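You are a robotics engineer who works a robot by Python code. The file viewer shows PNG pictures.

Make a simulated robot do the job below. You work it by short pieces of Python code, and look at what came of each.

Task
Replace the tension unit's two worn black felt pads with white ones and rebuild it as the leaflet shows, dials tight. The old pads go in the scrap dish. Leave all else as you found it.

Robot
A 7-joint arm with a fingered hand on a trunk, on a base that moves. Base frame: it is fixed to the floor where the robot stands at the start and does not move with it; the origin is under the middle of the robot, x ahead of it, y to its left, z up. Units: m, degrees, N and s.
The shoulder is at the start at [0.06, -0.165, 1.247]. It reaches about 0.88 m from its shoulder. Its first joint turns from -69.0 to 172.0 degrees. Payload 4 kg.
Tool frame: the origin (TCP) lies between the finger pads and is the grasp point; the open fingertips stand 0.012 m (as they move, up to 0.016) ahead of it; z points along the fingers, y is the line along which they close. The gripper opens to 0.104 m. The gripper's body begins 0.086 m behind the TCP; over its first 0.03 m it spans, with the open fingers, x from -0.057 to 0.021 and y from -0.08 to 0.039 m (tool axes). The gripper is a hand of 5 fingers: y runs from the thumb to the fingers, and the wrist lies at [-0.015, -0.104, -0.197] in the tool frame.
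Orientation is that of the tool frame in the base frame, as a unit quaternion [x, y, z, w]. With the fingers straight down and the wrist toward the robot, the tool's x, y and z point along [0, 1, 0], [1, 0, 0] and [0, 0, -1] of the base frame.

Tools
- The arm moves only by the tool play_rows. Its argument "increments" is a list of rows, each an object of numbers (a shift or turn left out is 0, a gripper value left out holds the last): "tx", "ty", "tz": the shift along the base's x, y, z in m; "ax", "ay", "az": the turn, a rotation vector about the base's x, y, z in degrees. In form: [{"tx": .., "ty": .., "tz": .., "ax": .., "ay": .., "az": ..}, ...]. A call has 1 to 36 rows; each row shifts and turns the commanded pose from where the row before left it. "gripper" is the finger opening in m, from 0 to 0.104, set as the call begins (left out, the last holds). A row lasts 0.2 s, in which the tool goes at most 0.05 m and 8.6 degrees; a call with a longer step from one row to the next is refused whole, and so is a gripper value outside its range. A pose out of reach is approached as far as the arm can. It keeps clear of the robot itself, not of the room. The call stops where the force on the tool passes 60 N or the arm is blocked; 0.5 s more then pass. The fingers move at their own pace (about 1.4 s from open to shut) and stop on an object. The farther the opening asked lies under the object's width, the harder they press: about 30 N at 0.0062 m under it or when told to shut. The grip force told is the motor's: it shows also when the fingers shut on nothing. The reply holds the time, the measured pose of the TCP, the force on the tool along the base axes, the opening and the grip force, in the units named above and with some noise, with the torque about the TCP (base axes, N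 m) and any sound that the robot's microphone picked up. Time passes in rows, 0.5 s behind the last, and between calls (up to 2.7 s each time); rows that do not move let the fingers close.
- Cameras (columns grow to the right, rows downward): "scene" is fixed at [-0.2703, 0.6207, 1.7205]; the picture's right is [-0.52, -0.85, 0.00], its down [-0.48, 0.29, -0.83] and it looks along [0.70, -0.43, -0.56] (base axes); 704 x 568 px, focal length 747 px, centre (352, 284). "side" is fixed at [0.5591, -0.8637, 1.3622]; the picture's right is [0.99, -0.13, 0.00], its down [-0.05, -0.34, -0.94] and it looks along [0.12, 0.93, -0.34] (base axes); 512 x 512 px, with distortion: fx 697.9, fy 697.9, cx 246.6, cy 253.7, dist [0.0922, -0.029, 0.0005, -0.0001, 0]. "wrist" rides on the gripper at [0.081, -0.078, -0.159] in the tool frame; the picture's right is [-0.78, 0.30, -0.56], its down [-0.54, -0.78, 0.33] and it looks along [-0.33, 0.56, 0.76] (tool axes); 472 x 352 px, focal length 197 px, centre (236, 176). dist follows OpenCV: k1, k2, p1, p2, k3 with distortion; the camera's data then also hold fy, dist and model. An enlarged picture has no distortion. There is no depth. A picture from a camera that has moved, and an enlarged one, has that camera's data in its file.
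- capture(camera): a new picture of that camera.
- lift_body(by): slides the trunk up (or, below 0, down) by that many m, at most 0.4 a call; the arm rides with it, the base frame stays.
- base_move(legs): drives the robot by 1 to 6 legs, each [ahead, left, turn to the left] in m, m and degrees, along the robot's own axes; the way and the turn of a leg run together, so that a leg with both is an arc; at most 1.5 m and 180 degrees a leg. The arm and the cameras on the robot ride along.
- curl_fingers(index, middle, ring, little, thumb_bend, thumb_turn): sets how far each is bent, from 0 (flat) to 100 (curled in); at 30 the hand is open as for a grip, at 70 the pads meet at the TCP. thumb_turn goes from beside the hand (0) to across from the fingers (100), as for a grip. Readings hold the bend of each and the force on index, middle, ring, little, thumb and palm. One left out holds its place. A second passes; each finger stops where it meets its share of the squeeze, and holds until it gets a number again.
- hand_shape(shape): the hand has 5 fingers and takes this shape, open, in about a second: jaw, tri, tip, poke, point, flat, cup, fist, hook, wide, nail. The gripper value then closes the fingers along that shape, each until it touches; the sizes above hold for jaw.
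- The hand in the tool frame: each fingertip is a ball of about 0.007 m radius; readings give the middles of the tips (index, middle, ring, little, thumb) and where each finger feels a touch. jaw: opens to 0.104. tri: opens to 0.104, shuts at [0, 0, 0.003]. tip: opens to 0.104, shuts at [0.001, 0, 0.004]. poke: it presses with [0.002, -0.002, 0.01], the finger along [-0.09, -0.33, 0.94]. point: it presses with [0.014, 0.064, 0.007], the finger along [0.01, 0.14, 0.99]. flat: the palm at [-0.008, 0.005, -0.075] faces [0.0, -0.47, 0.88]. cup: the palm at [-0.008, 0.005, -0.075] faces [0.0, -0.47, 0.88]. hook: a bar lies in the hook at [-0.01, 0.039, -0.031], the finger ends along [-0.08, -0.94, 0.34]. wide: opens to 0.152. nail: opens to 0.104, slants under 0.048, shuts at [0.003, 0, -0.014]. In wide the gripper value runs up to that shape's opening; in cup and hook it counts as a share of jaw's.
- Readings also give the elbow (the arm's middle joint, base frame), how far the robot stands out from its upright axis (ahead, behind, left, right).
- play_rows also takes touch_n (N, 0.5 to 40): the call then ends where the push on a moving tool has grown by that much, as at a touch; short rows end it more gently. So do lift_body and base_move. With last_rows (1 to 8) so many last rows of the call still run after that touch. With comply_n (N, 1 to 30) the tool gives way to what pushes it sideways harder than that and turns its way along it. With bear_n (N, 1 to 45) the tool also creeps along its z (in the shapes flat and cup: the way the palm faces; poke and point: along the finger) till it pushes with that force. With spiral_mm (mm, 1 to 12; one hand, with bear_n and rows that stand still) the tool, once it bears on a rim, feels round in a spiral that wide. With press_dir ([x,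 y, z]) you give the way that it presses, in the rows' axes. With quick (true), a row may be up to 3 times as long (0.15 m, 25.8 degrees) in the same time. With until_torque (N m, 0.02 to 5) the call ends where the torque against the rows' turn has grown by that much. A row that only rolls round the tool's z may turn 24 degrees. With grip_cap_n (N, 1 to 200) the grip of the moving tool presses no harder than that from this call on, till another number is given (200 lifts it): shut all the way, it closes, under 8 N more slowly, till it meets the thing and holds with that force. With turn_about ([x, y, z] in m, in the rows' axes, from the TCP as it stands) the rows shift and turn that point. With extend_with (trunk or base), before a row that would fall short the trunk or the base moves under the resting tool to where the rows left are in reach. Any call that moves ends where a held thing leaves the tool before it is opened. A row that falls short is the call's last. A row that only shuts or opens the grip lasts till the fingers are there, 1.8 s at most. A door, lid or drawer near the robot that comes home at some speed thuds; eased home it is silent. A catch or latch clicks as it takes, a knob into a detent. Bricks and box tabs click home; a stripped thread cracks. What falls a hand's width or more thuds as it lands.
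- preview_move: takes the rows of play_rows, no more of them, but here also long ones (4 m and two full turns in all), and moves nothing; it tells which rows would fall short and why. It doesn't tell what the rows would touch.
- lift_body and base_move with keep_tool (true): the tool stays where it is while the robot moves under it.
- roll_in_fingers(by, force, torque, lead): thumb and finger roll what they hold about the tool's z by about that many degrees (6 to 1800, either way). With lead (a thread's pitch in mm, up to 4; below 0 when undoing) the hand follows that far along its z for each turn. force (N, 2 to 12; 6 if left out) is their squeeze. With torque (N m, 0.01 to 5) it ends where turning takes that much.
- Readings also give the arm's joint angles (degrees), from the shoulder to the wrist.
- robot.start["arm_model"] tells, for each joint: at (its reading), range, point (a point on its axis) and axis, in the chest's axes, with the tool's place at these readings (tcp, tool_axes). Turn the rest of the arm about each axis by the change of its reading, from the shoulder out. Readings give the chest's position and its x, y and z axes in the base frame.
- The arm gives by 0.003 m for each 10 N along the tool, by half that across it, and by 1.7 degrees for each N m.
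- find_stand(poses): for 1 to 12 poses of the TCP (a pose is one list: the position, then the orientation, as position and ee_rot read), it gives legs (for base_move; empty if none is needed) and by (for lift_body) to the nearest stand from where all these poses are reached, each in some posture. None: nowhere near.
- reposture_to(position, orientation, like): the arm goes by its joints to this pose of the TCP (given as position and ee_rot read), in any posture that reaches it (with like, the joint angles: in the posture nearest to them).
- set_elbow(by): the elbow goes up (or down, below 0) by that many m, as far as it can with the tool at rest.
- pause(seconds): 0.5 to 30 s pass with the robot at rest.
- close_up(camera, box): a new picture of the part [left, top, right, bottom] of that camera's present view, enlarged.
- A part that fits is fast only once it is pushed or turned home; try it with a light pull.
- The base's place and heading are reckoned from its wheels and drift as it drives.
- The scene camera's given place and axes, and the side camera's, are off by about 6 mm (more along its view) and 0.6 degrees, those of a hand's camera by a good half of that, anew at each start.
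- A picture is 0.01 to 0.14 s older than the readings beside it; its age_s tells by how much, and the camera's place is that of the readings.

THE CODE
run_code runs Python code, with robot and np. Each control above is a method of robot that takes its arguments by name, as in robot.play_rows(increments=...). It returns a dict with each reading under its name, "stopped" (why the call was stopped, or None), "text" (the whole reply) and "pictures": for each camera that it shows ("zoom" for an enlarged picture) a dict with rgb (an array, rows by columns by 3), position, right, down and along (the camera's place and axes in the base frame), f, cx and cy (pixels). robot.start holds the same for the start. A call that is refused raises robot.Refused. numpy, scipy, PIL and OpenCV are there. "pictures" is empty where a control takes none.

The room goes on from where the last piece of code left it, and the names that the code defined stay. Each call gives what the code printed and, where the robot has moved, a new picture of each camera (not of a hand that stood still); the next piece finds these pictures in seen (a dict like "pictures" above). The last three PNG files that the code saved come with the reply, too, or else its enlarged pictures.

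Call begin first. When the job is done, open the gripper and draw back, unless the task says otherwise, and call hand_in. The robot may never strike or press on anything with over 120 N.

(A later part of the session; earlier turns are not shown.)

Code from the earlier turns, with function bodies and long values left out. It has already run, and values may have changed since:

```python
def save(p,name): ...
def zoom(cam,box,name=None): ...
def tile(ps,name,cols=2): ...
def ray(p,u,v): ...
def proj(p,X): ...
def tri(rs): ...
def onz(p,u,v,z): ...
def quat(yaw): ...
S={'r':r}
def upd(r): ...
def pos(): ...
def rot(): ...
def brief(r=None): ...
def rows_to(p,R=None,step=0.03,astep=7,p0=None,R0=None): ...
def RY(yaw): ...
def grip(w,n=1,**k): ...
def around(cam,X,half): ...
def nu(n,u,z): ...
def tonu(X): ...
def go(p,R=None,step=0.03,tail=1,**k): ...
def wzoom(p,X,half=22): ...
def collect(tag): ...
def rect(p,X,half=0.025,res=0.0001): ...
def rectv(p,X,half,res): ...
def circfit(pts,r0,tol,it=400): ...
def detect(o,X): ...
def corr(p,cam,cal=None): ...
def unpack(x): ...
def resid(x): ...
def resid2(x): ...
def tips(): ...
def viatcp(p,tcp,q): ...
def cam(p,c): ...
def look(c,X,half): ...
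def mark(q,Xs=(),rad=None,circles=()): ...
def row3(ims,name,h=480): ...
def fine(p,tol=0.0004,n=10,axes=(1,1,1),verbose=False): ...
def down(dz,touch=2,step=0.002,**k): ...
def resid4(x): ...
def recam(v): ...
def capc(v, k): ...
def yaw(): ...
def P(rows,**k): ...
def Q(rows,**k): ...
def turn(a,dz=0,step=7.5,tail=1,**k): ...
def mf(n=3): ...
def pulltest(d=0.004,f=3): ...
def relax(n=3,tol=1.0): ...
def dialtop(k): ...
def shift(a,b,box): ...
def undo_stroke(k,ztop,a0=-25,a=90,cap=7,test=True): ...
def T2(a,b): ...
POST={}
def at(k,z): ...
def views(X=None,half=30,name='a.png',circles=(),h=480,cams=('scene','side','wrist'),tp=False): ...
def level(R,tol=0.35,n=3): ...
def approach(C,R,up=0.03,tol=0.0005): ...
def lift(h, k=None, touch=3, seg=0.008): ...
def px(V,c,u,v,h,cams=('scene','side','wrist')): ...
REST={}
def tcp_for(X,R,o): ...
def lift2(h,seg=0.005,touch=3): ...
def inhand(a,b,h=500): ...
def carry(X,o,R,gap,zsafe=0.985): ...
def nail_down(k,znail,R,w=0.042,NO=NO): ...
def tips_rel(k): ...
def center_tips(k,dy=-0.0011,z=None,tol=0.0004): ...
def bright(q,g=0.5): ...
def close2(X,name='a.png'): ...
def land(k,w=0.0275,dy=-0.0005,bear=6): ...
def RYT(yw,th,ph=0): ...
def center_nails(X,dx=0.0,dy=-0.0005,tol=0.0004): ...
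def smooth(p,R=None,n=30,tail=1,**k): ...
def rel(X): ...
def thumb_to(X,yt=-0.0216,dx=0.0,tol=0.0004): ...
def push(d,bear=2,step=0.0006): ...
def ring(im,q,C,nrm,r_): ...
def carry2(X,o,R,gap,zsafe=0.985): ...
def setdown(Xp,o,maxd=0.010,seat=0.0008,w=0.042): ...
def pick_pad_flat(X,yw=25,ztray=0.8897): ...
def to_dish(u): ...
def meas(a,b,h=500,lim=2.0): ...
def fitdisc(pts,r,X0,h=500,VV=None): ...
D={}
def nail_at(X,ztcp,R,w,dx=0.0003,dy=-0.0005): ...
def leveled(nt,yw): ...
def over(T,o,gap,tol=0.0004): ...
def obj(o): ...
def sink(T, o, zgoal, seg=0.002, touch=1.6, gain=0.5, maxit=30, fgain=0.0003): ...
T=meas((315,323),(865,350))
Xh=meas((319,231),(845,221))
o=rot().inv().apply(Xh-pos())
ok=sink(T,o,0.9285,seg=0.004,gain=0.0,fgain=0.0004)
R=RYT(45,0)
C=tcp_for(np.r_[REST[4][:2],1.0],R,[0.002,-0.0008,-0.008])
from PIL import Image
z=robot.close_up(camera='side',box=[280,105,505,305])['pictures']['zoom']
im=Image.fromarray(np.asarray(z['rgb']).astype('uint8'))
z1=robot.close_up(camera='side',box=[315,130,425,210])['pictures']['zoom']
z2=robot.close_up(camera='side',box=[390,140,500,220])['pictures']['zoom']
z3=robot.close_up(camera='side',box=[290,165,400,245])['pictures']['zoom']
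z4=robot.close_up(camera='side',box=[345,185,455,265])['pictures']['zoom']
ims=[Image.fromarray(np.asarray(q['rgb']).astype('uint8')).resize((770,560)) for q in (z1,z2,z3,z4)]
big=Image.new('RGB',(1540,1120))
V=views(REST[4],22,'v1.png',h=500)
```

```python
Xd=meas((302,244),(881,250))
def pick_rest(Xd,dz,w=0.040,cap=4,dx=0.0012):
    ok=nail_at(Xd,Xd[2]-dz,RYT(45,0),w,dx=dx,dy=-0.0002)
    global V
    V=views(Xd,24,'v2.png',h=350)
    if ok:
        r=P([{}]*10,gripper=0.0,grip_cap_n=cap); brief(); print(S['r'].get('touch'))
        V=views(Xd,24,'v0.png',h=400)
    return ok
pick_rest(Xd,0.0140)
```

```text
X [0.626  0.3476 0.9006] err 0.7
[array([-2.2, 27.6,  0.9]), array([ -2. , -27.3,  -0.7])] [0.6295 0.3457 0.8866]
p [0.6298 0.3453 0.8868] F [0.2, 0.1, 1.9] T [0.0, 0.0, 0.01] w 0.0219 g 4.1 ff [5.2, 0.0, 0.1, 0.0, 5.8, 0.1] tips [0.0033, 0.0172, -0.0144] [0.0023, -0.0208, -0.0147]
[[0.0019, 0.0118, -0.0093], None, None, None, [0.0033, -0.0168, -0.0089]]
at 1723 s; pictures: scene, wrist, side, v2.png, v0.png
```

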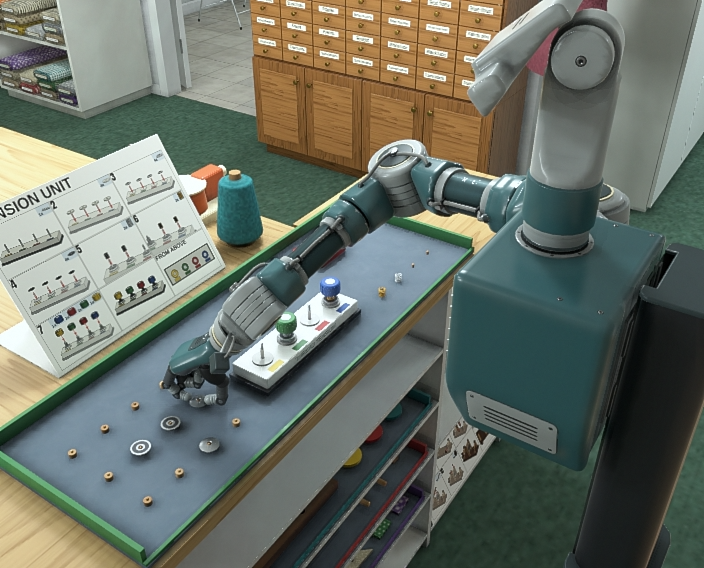

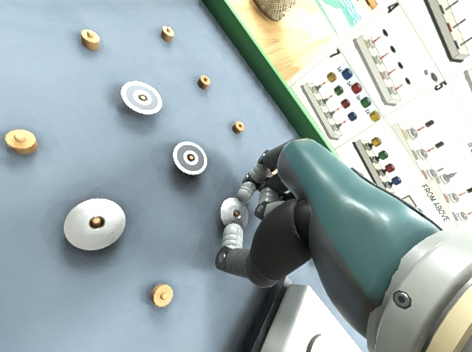

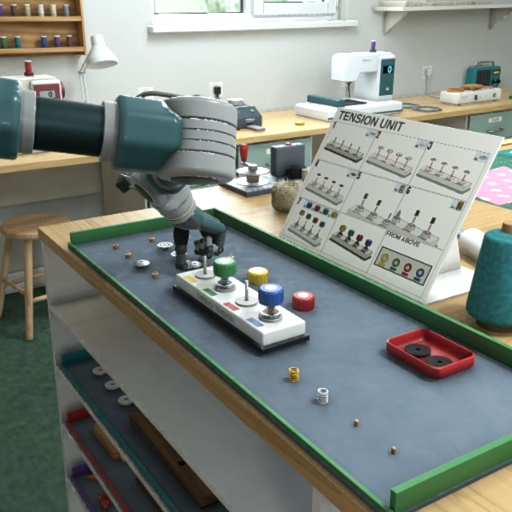

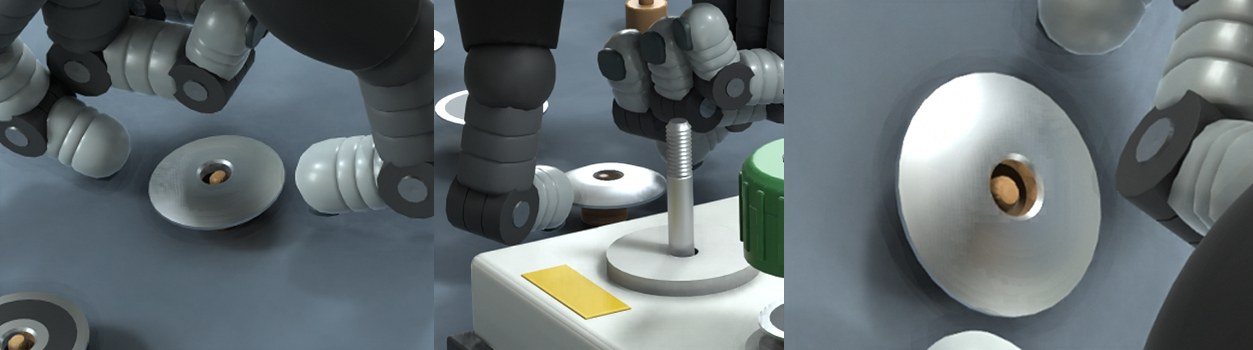

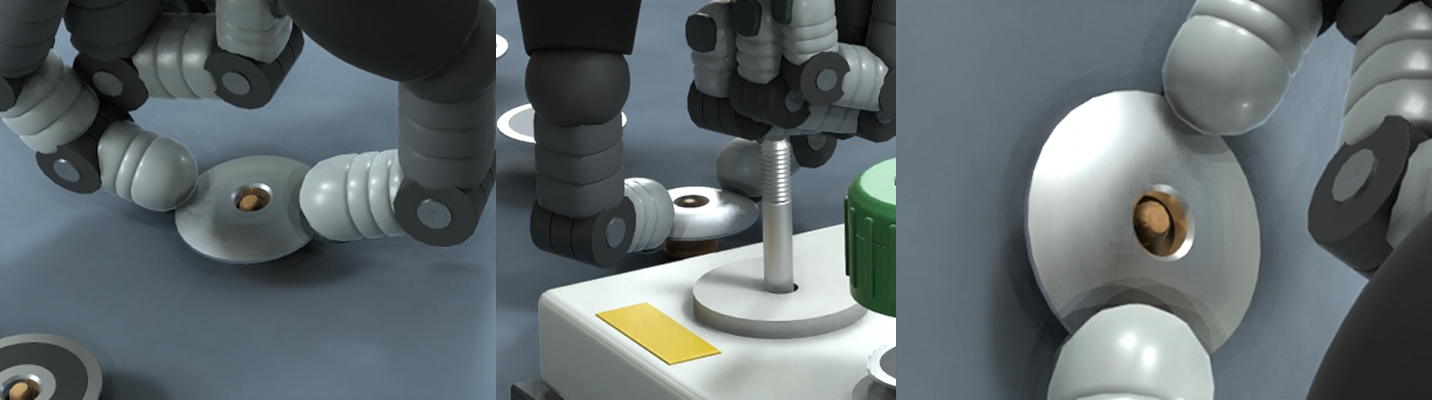

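```python
def lift_to_post(k,hgap=0.028):
    global V
    P([{'tz':0.001}]*6+[{'tz':0.003}]*3); brief()
    smooth(np.r_[pos()[:2],0.995],n=14,tail=0)
    R=RYT(45,0); C=tcp_for(POST[k]+[0,0,hgap],R,[0.002,-0.001,-0.012])
    smooth(np.r_[C[:2],0.995],R,n=int(np.clip(np.linalg.norm(pos()[:2]-C[:2])/0.011,12,34)),tail=0)
    smooth(C,R,n=8); level(R); brief(); print(S['r']['elbow'])
    V=views(POST[k]+[0,0,0.014],22,'v1.png',h=500)
lift_to_post('Y')
```

```text
p [0.6283 0.3476 0.9008] F [0.1, -0.9, -0.1] T [-0.01, 0.0, 0.01] w 0.0216 g 3.9 ff [6.0, 0.1, 0.0, 0.0, 5.4, 0.1] tips [0.0033, 0.0172, -0.0144] [0.0023, -0.0208, -0.0147]
p [0.6356 0.222  0.9736] F [1.2, -0.5, -0.7] T [-0.03, 0.01, -0.02] w 0.0216 g 3.7 ff [6.5, 0.1, 0.0, 0.0, 5.4, 0.0] tips [0.0033, 0.0172, -0.0144] [0.0023, -0.0208, -0.0147]
[0.5938, -0.1737, 1.2598]
at 1733 s; pictures: scene, wrist, side, v1.png
```

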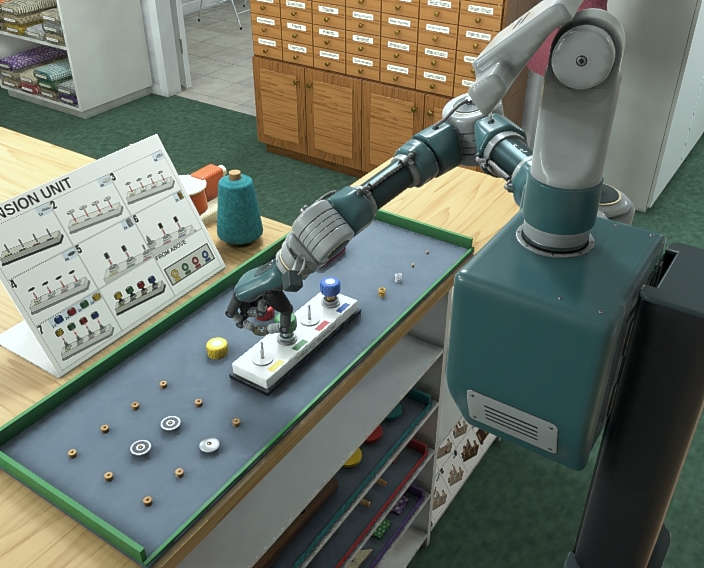

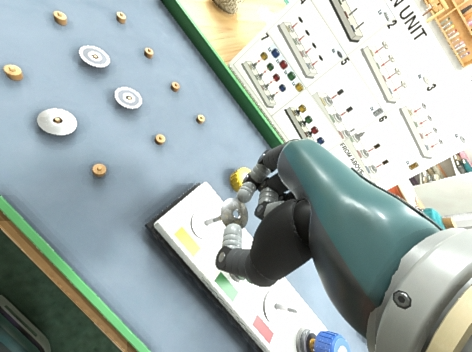

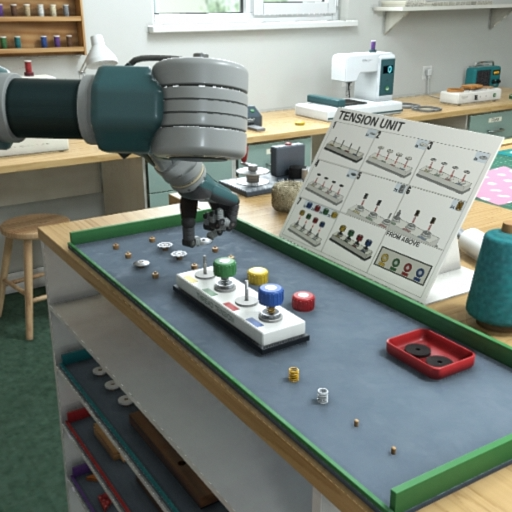

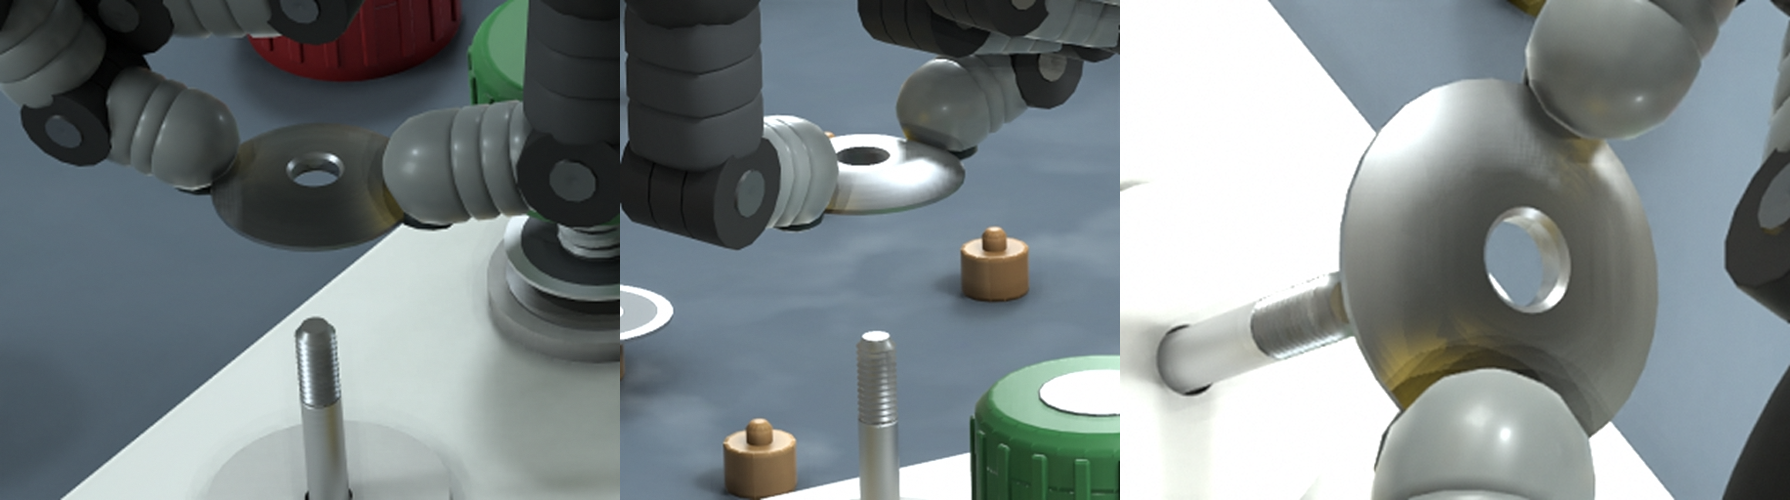

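```python
c,n=fitdisc({'scene':[(213,190),(225,222),(260,241),(310,248),(360,243),(395,228),(245,143),(280,127),(320,123),(370,129)],
 'wrist':[(1341,250),(1355,170),(1395,110),(1470,79),(1360,340),(1395,400),(1657,290),(1645,370),(1615,415),(1635,190)],
 'side':[(963,175),(950,195),(910,208),(870,212),(835,212)]},0.015,pos()+[0,0,0.010])
T=meas((315,324),(875,335)); print((T-POST['Y'])*1000); POST['Y']=T
o=inhand((315,169),(863,155))
nt=rot().inv().apply(n); R=leveled(nt,45)
if np.degrees(np.arccos(n[2]))>2.5: level(R)
over(T,o,0.0055)
V=views(T+[0,0,0.003],18,'v1.png',h=500)
```

```text
centre [0.6322 0.2226 0.9847] tool [  2.87  -1.95 -11.07] n [-0.017 -0.036  0.999] tilt 2.3 n tool [-0.013 -0.033 -0.999] rms 0.17 wshift [-1.93 -0.53]
X [0.6336 0.2244 0.9593] err 0.25
[-0.0234 -0.015   0.1328]
in hand [  2.96  -1.72 -14.11] err 0.0
fine 7 [ 0.53 -0.11 -1.44]
at 1740 s; pictures: scene, wrist, side, v1.png
```

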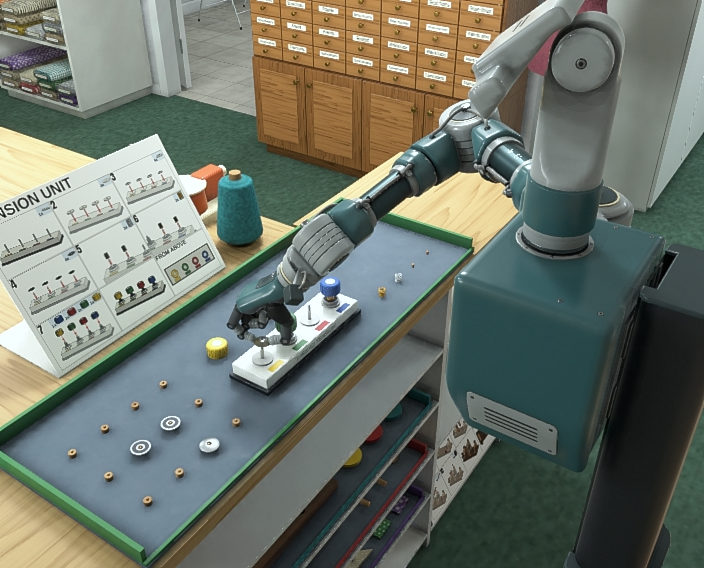

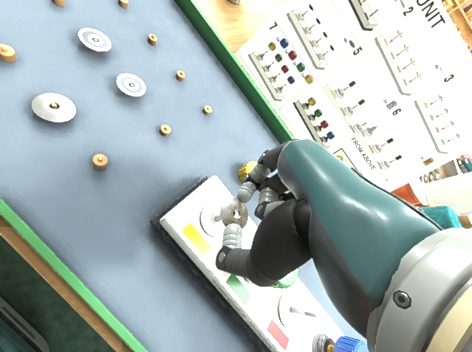

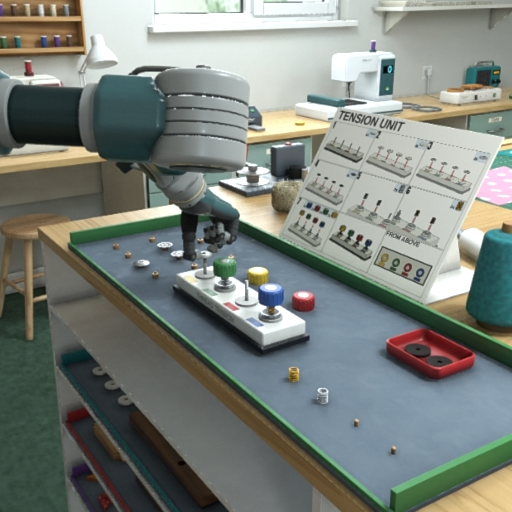

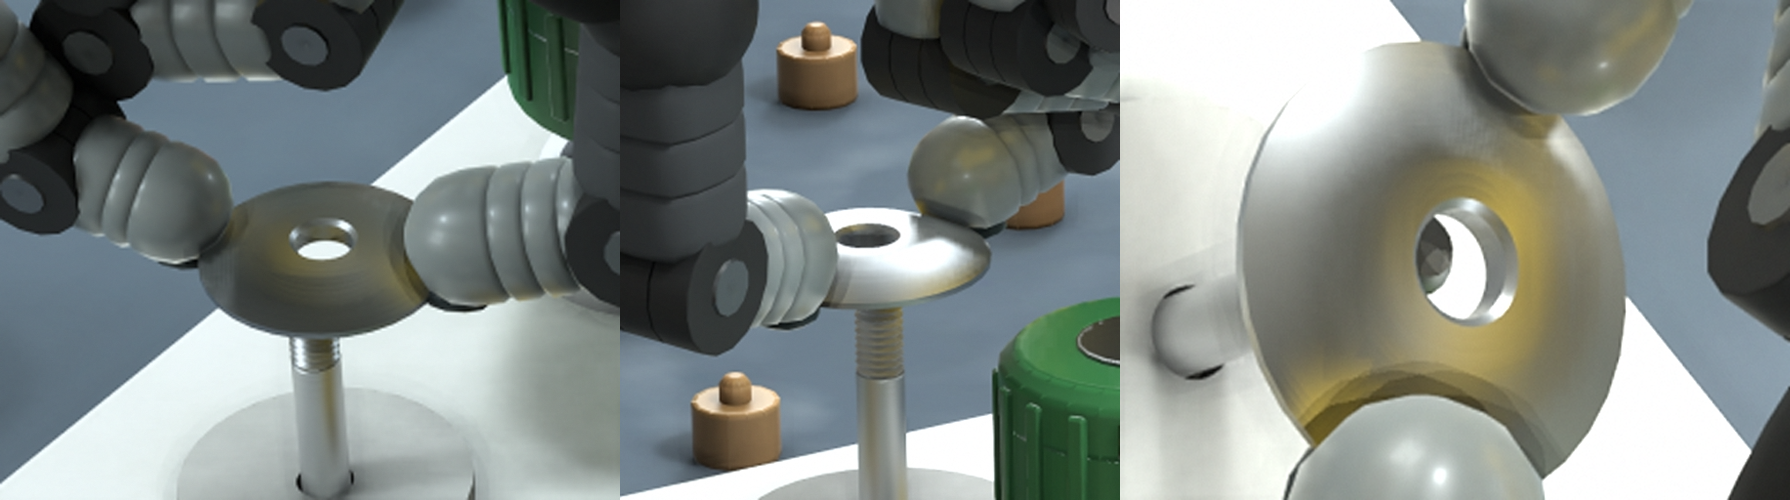

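```python
Xh=meas((323,239),(868,236)); print((Xh-T)*1000)
o=rot().inv().apply(Xh-pos()); print(o*1000)
def slow(T,o,tol=0.00045,n=8,g=0.45):
    for i in range(n):
        e=(T-obj(o))[:2]
        print((e*1000).round(2),end=' ')
        if np.linalg.norm(e)<tol: break
        d=e*g; P([{'tx':d[0]/2,'ty':d[1]/2}]*2+[{}])
    print('z',round((obj(o)-T)[2]*1000,2))
slow(T,o)
V=views(T+[0,0,0.003],18,'v1.png',h=500)
```

```text
X [0.6324 0.2228 0.9642] err 0.09
[-1.1292 -1.6309  4.9494]
[  2.1622  -3.3834 -12.121 ]
[1.13 1.63] [0.63 0.03] [0.33 1.82] [0.44 1.75] [0.74 0.15] [0.23 0.32] z 2.85
at 1743 s; pictures: scene, wrist, side, v1.png
```

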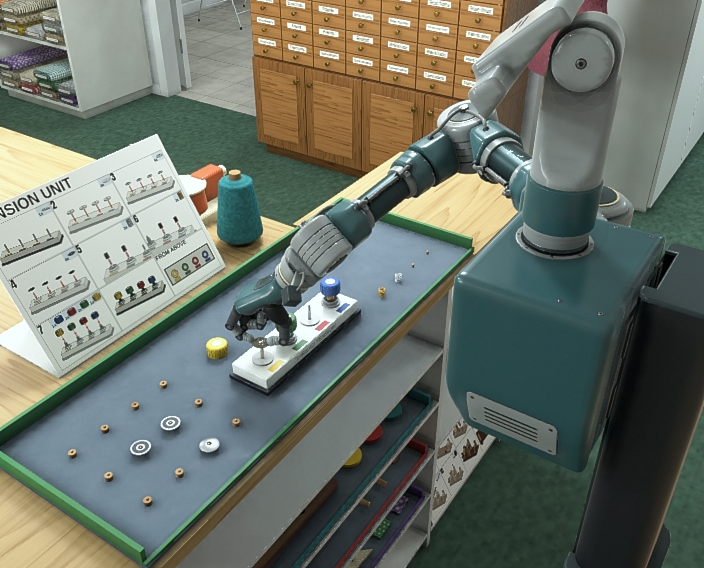

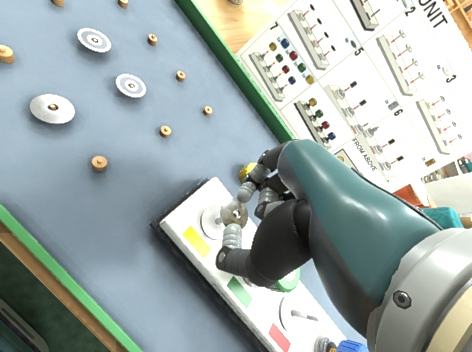

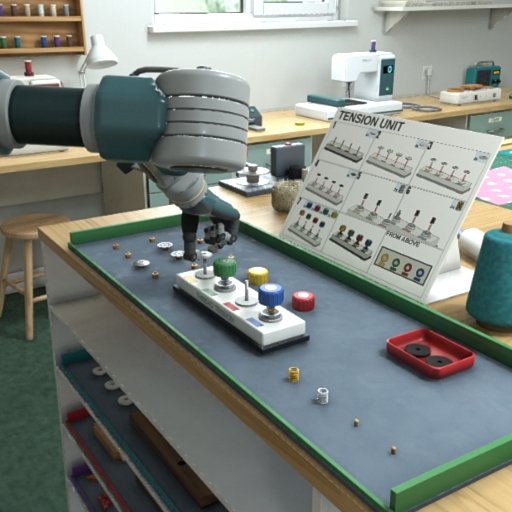

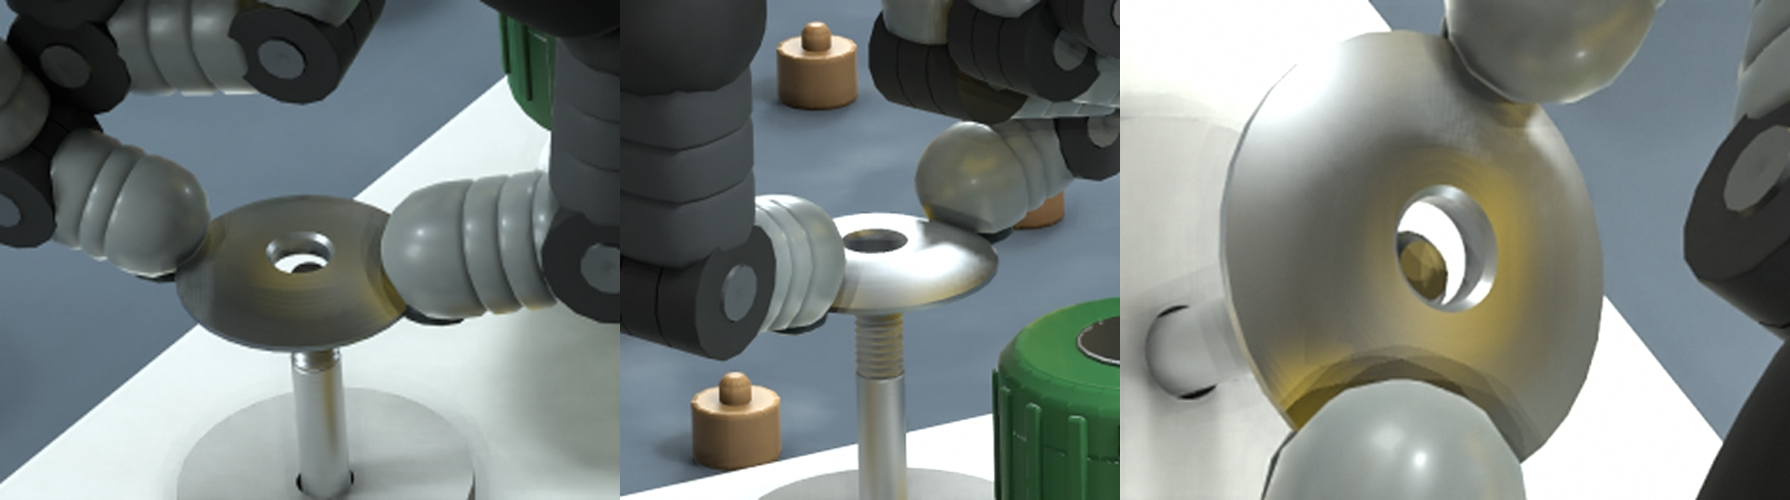

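```python
Xh=meas((300,252),(875,241)); e=T-Xh; print(-e*1000)
P([{'tx':e[0]*0.4,'ty':e[1]*0.4}]*2+[{}])
V=views(T+[0,0,0.003],18,'v0.png',h=500)
o=rot().inv().apply(Xh+np.r_[e[:2]*0.8,0]-pos())
ok=sink(T,o,T[2]-0.004,gain=0,fgain=0.0004); print(ok); brief()
V=views(T,20,'v1.png',h=500)
```

```text
X [0.6335 0.2254 0.9626] err 0.19
[-0.0517  0.9953  3.3533]
[ 0.1 -0.   2.3] [0.1 0.2 0.1]  | [ 0.6 -0.3 -0.1] [-0.1 -0.2 -0.3]  | [ 0.5  1.2 -3.9] [ 0.1 -0.  -0.2]  | True
p [0.6384 0.225  0.9428] F [-0.9, 0.1, -0.1] T [0.01, 0.0, -0.03] w 0.0216 g 3.9 ff [6.7, 0.1, 0.0, 0.1, 5.5, 0.1] tips [0.0033, 0.0172, -0.0144] [0.0023, -0.0208, -0.0147]
at 1749 s; pictures: scene, wrist, side, v0.png, v1.png
```

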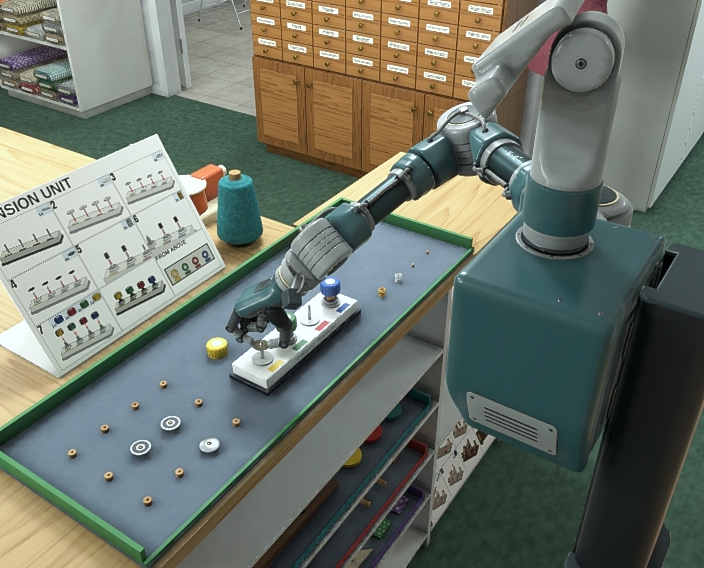

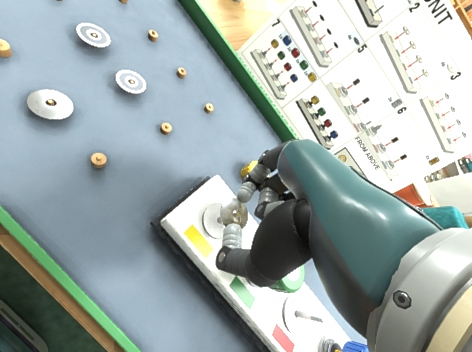

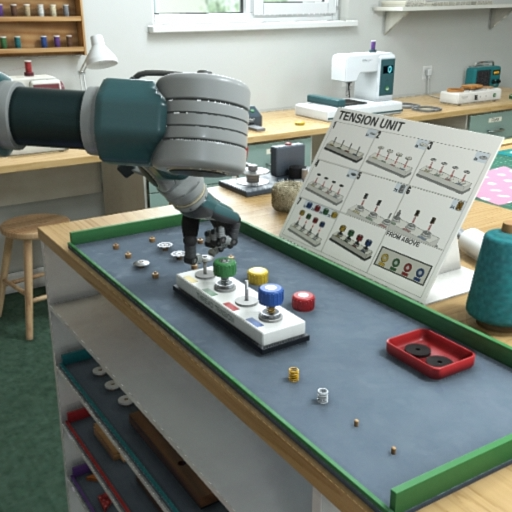

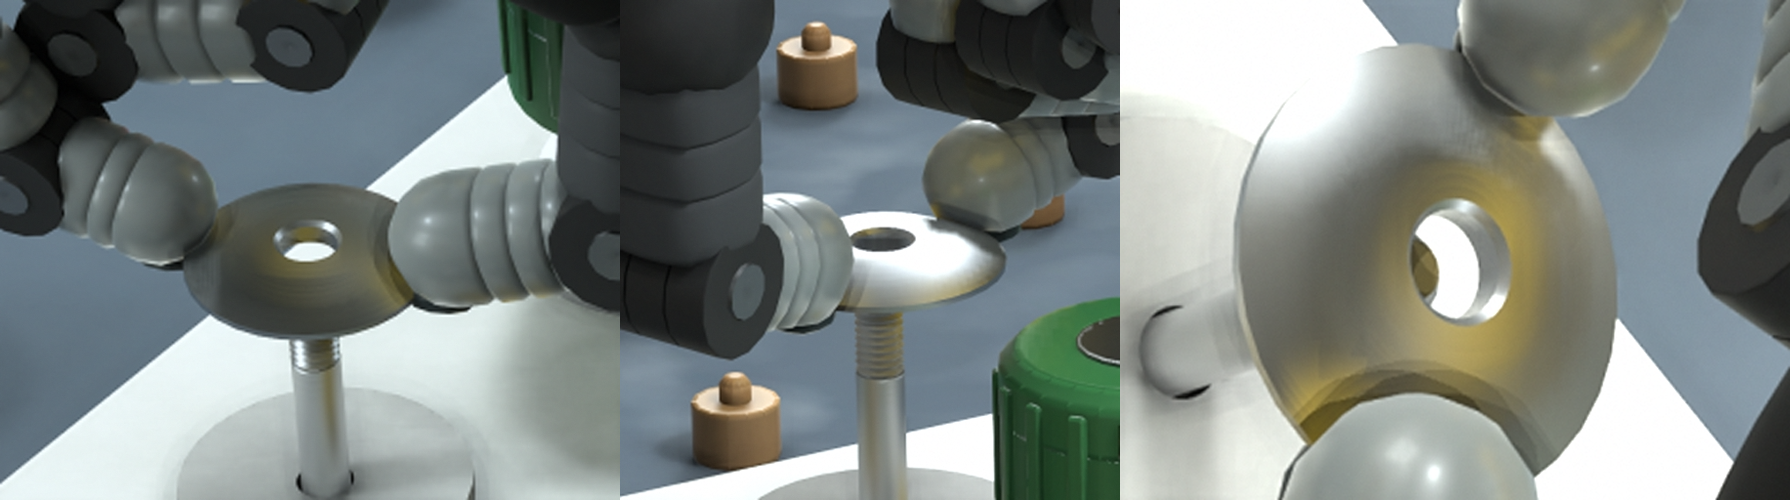

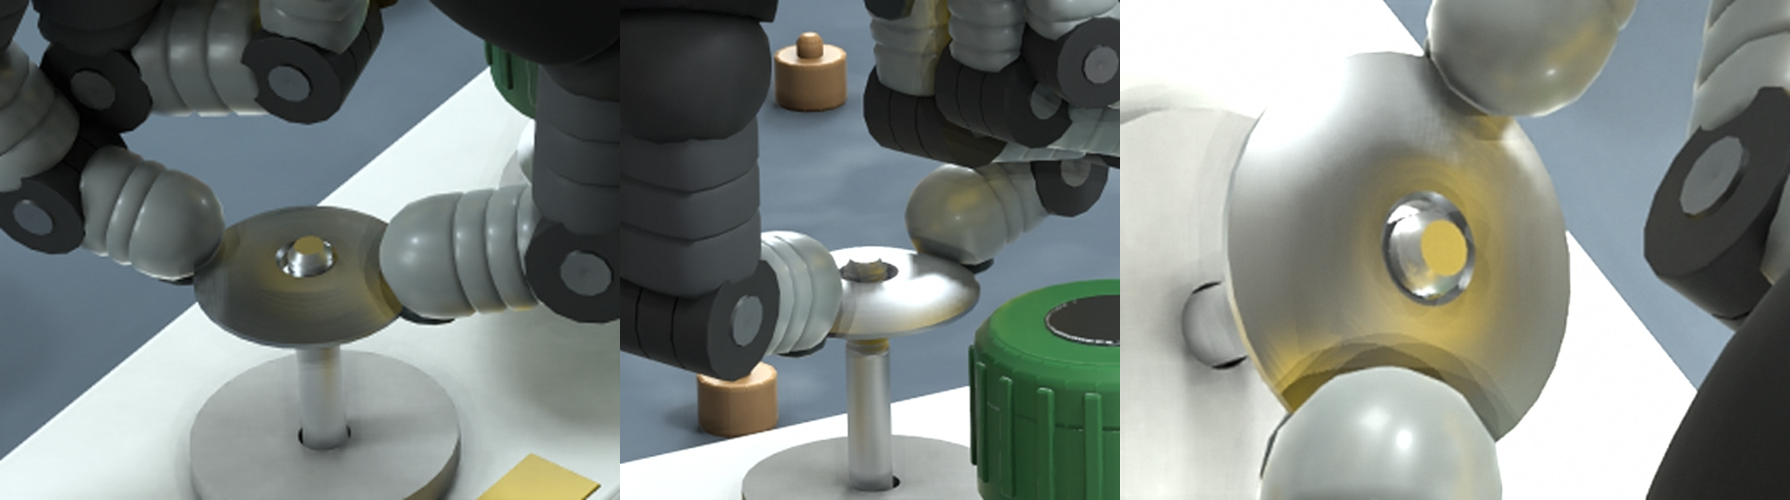

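```python
ok=sink(T,o,0.9325,seg=0.004,gain=0.0,fgain=0.0004); print(ok); brief(); print(S['r'].get('touch'), obj(o))
V=views(at('Y',0.935),26,'v1.png',h=500)
```

```text
[-0.7  0.7 -6.9] [ 0.2 -0.3  0. ]  | [  0.4   1.2 -11.2] [-0.2 -0.2 -0.2]  | [ -0.3   0.9 -14.5] [0.1 0.2 0.1]  | [ -0.4   1.4 -17.9] [-0.3 -0.9  0.1]  | [ -0.1  -0.4 -23.4] [-0.1  0.3 -0.2]  | [ -0.1   0.8 -26.5] [-0.2  0.  -0.3]  | True
p [0.6377 0.2242 0.9202] F [0.0, 0.0, 0.3] T [-0.01, 0.01, 0.02] w 0.0215 g 3.7 ff [6.8, 0.1, 0.0, 0.0, 6.1, 0.0] tips [0.0033, 0.0172, -0.0144] [0.0016, -0.0207, -0.0152]
[[0.0004, 0.0117, -0.0088], None, None, None, [0.0043, -0.0157, -0.0076]] [0.6334 0.2248 0.9327]
at 1762 s; pictures: scene, wrist, side, v1.png
```

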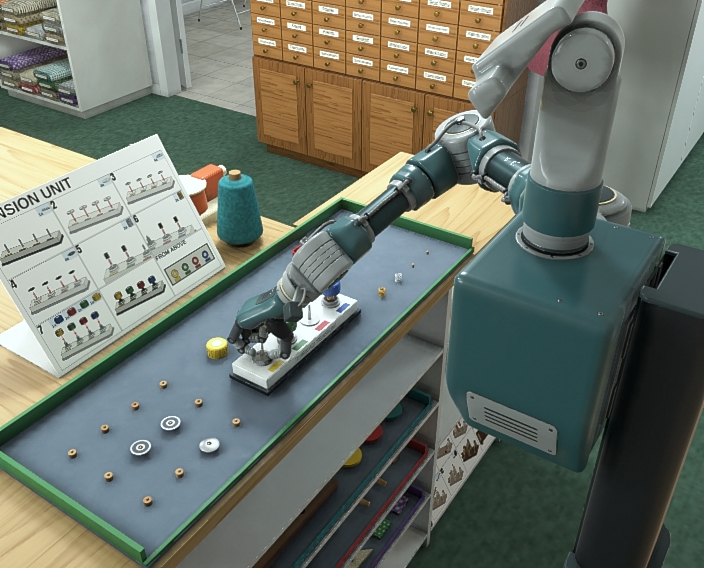

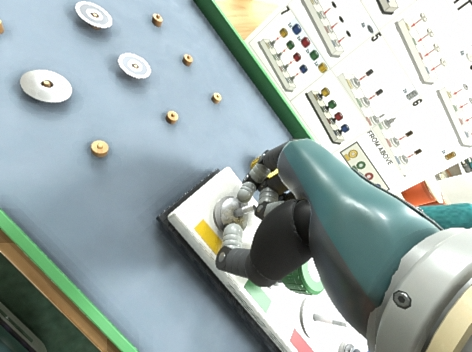

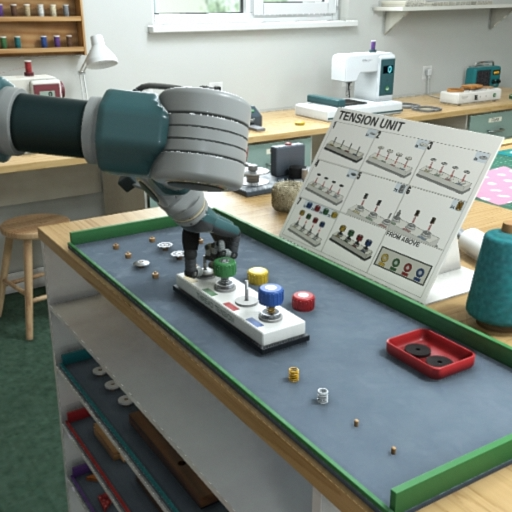

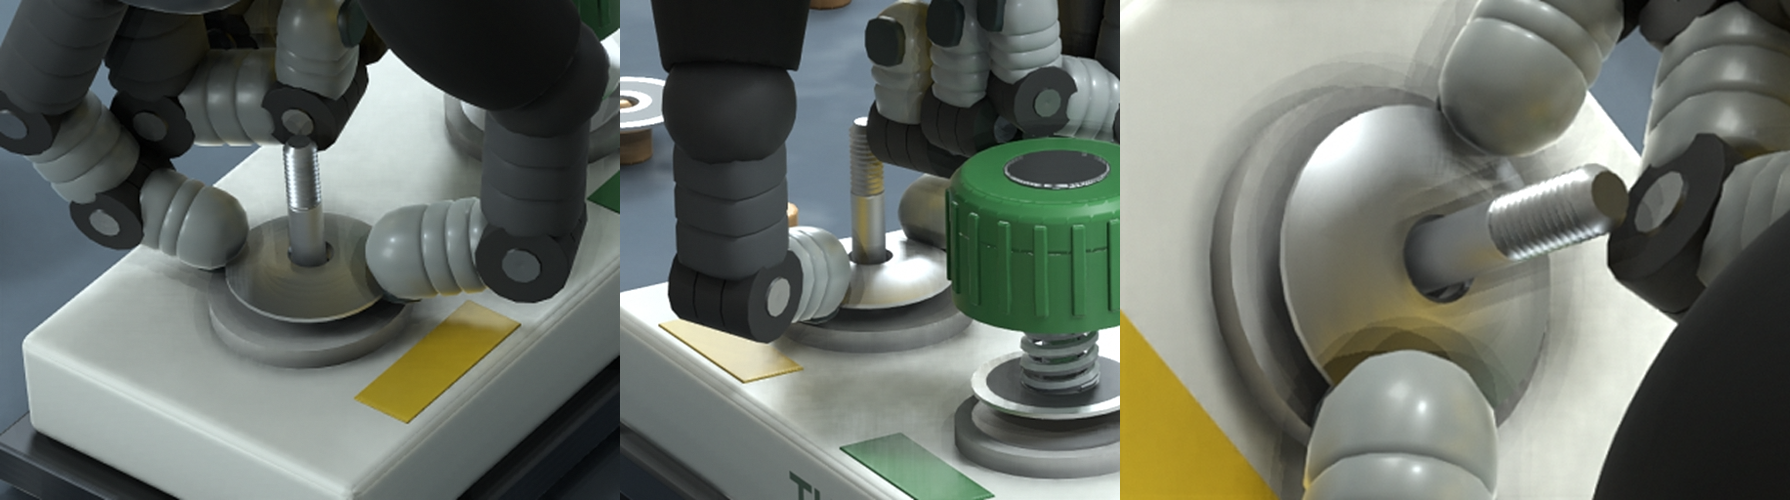

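```python
def release_up(w=0.038):
    grip(w,3); brief()
    r=P([{'tz':0.003}]*14,touch_n=2.5)
    if r['stopped']: brief(); raise SystemExit('touch on the way up')
    smooth(np.r_[pos()[:2],0.995],n=6,tail=0)
release_up()
ok=pick_rest(D['Rlow'],0.0138)
Vy=views(at('Y',0.935),24,'v1.png',h=450,cams=('scene','side'))
```

```text
p [0.6377 0.2242 0.9203] F [-0.7, -1.1, 0.7] T [0.02, 0.0, 0.03] w 0.0378 g 0.1 ff [0.0, 0.1, 0.1, 0.0, 0.1, 0.1] tips [0.0009, 0.025, -0.0136] [0.0016, -0.0271, -0.0147]
[array([-1.3, 27. , -0.4]), array([ -0.7, -28.1,  -1.6])] [0.5288 0.3697 0.8861]
p [0.5285 0.3711 0.8872] F [-0.9, 0.0, 2.2] T [-0.01, -0.01, -0.01] w 0.0203 g 4.2 ff [7.7, 0.1, 0.1, 0.1, 10.2, 0.0] tips [0.0033, 0.0159, -0.0126] [0.003, -0.0197, -0.0151]
[[0.0011, 0.0123, -0.0085], None, None, None, [0.0035, -0.0151, -0.0084]]
at 1784 s; pictures: scene, wrist, side, v2.png, v0.png, v1.png
```

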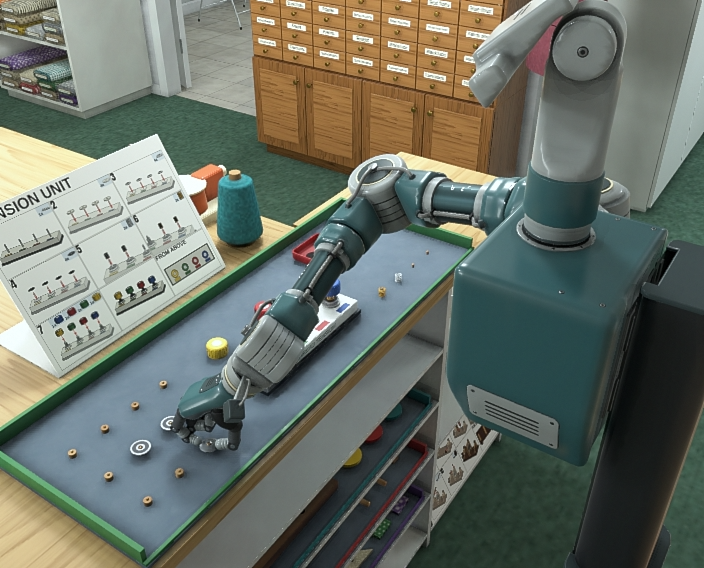

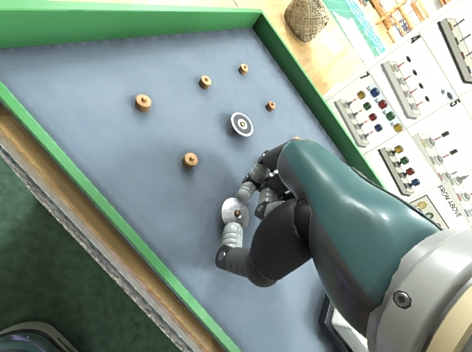

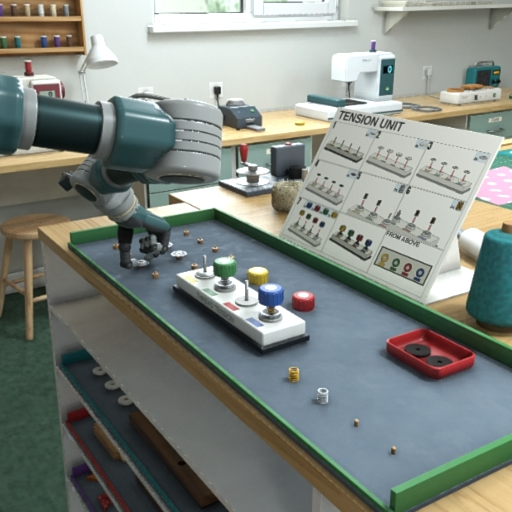

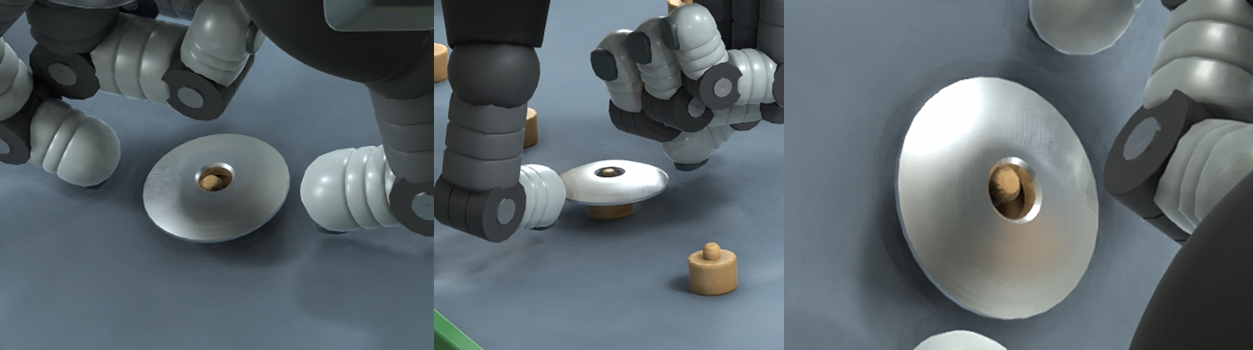

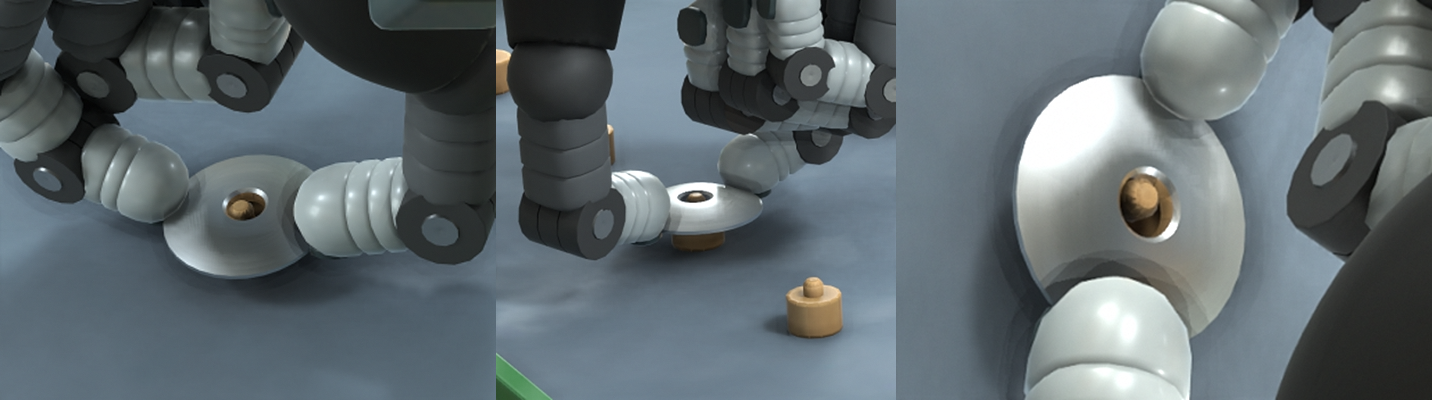

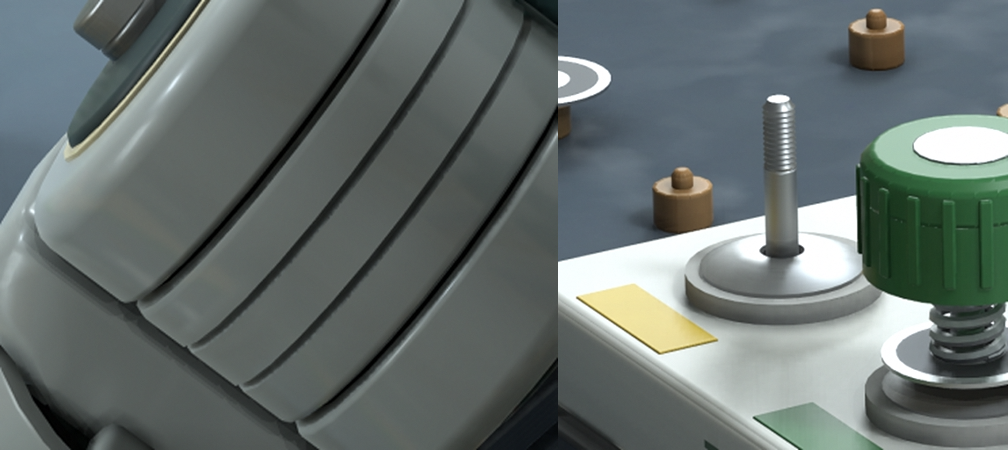

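```python
lift_to_post('R')
```

```text
p [0.5308 0.3719 0.8999] F [-0.1, -0.5, -0.2] T [0.03, 0.02, 0.02] w 0.0199 g 4.4 ff [10.0, 0.0, 0.0, 0.1, 8.5, 0.1] tips [0.003, 0.0176, -0.0132] [0.003, -0.0197, -0.0151]
p [0.6889 0.1013 0.9765] F [-0.4, 0.2, -0.1] T [0.04, -0.01, -0.03] w 0.0198 g 4.3 ff [9.3, 0.0, 0.1, 0.0, 8.3, 0.0] tips [0.0022, 0.0158, -0.0133] [0.0024, -0.0202, -0.0148]
[0.5406, -0.2761, 1.2624]
at 1797 s; pictures: scene, wrist, side, v1.png
```

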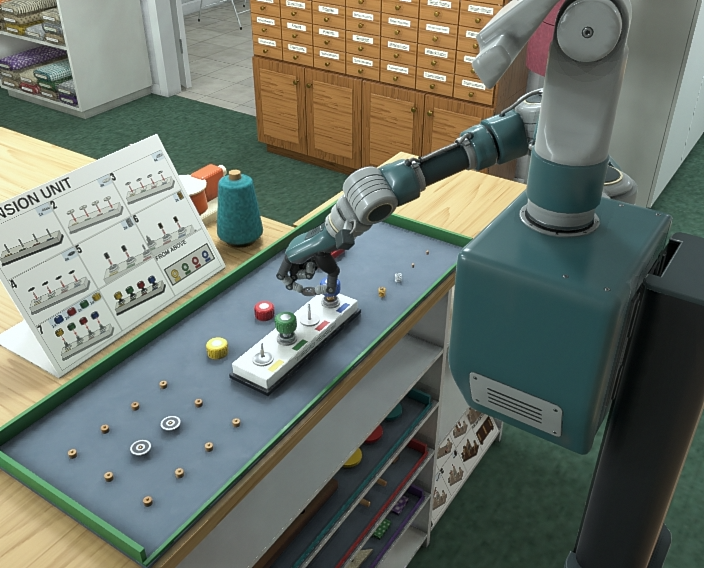

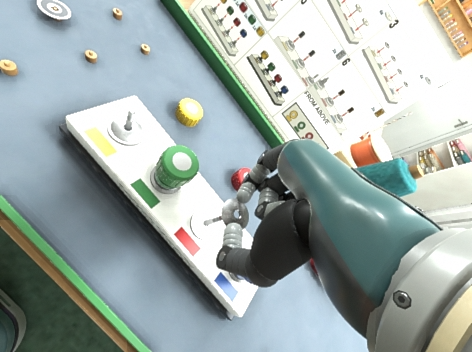

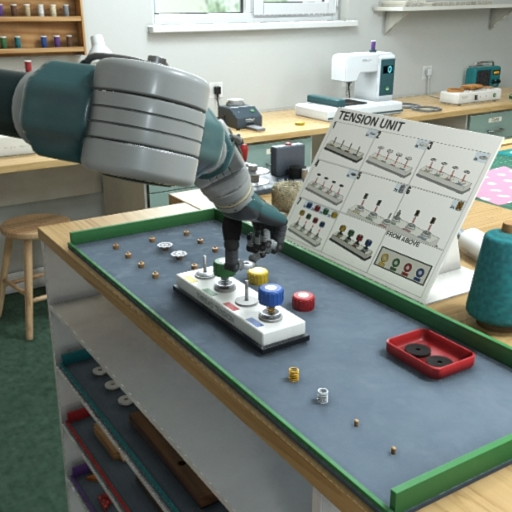

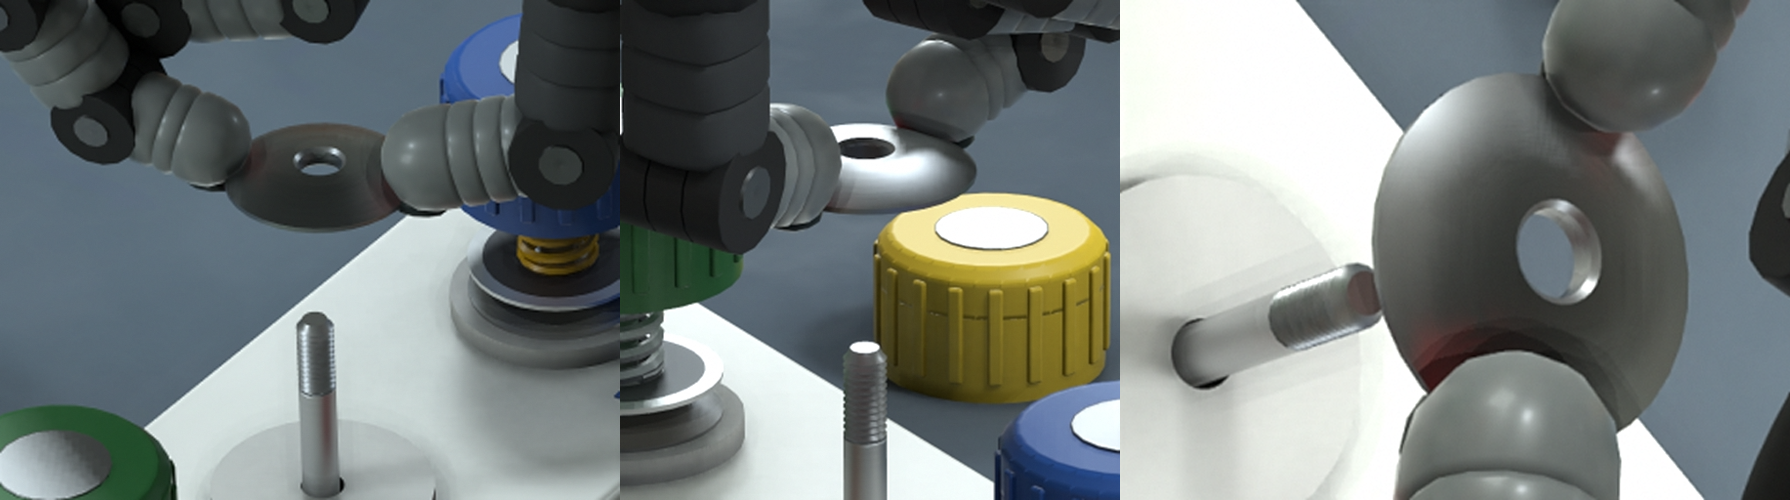

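```python
c,n=fitdisc({'scene':[(226,180),(240,208),(275,226),(315,231),(360,227),(393,213),(255,139),(285,127),(320,123),(365,128)],
 'wrist':[(1373,240),(1388,165),(1430,103),(1500,73),(1395,335),(1425,390),(1687,290),(1675,370),(1645,412),(1665,190)],
 'side':[(975,172),(960,192),(920,208),(870,213),(835,211)]},0.015,pos()+[0,0,0.010])
T=meas((316,318),(865,347)); print((T-POST['R'])*1000); POST['R']=T
Xh=meas((319,161),(866,148))
def shift(d,touch=2,step=0.003):
    d=np.array(d); 
    if np.linalg.norm(d[:2])>0.0002: P([{'tx':d[0]/2,'ty':d[1]/2}]*2)
    if abs(d[2])>0.0002:
        k=int(np.ceil(abs(d[2])/step)); r=P([{'tz':d[2]/k}]*k,touch_n=touch)
    P([{}])
shift(T+[0,0,0.0058]-Xh)
V=views(T+[0,0,0.003],18,'v1.png',h=500)
```

```text
centre [0.686  0.1015 0.9855] tool [ 2.16 -1.93 -8.98] n [-0.012 -0.017  1.   ] tilt 1.2 n tool [-0.001 -0.021 -1.   ] rms 0.13 wshift [-0.34 -0.73]
X [0.6864 0.1036 0.9593] err 0.03
[-0.069  -0.0199  0.066 ]
X [0.6863 0.1017 0.9884] err 0.0
at 1800 s; pictures: scene, wrist, side, v1.png
```

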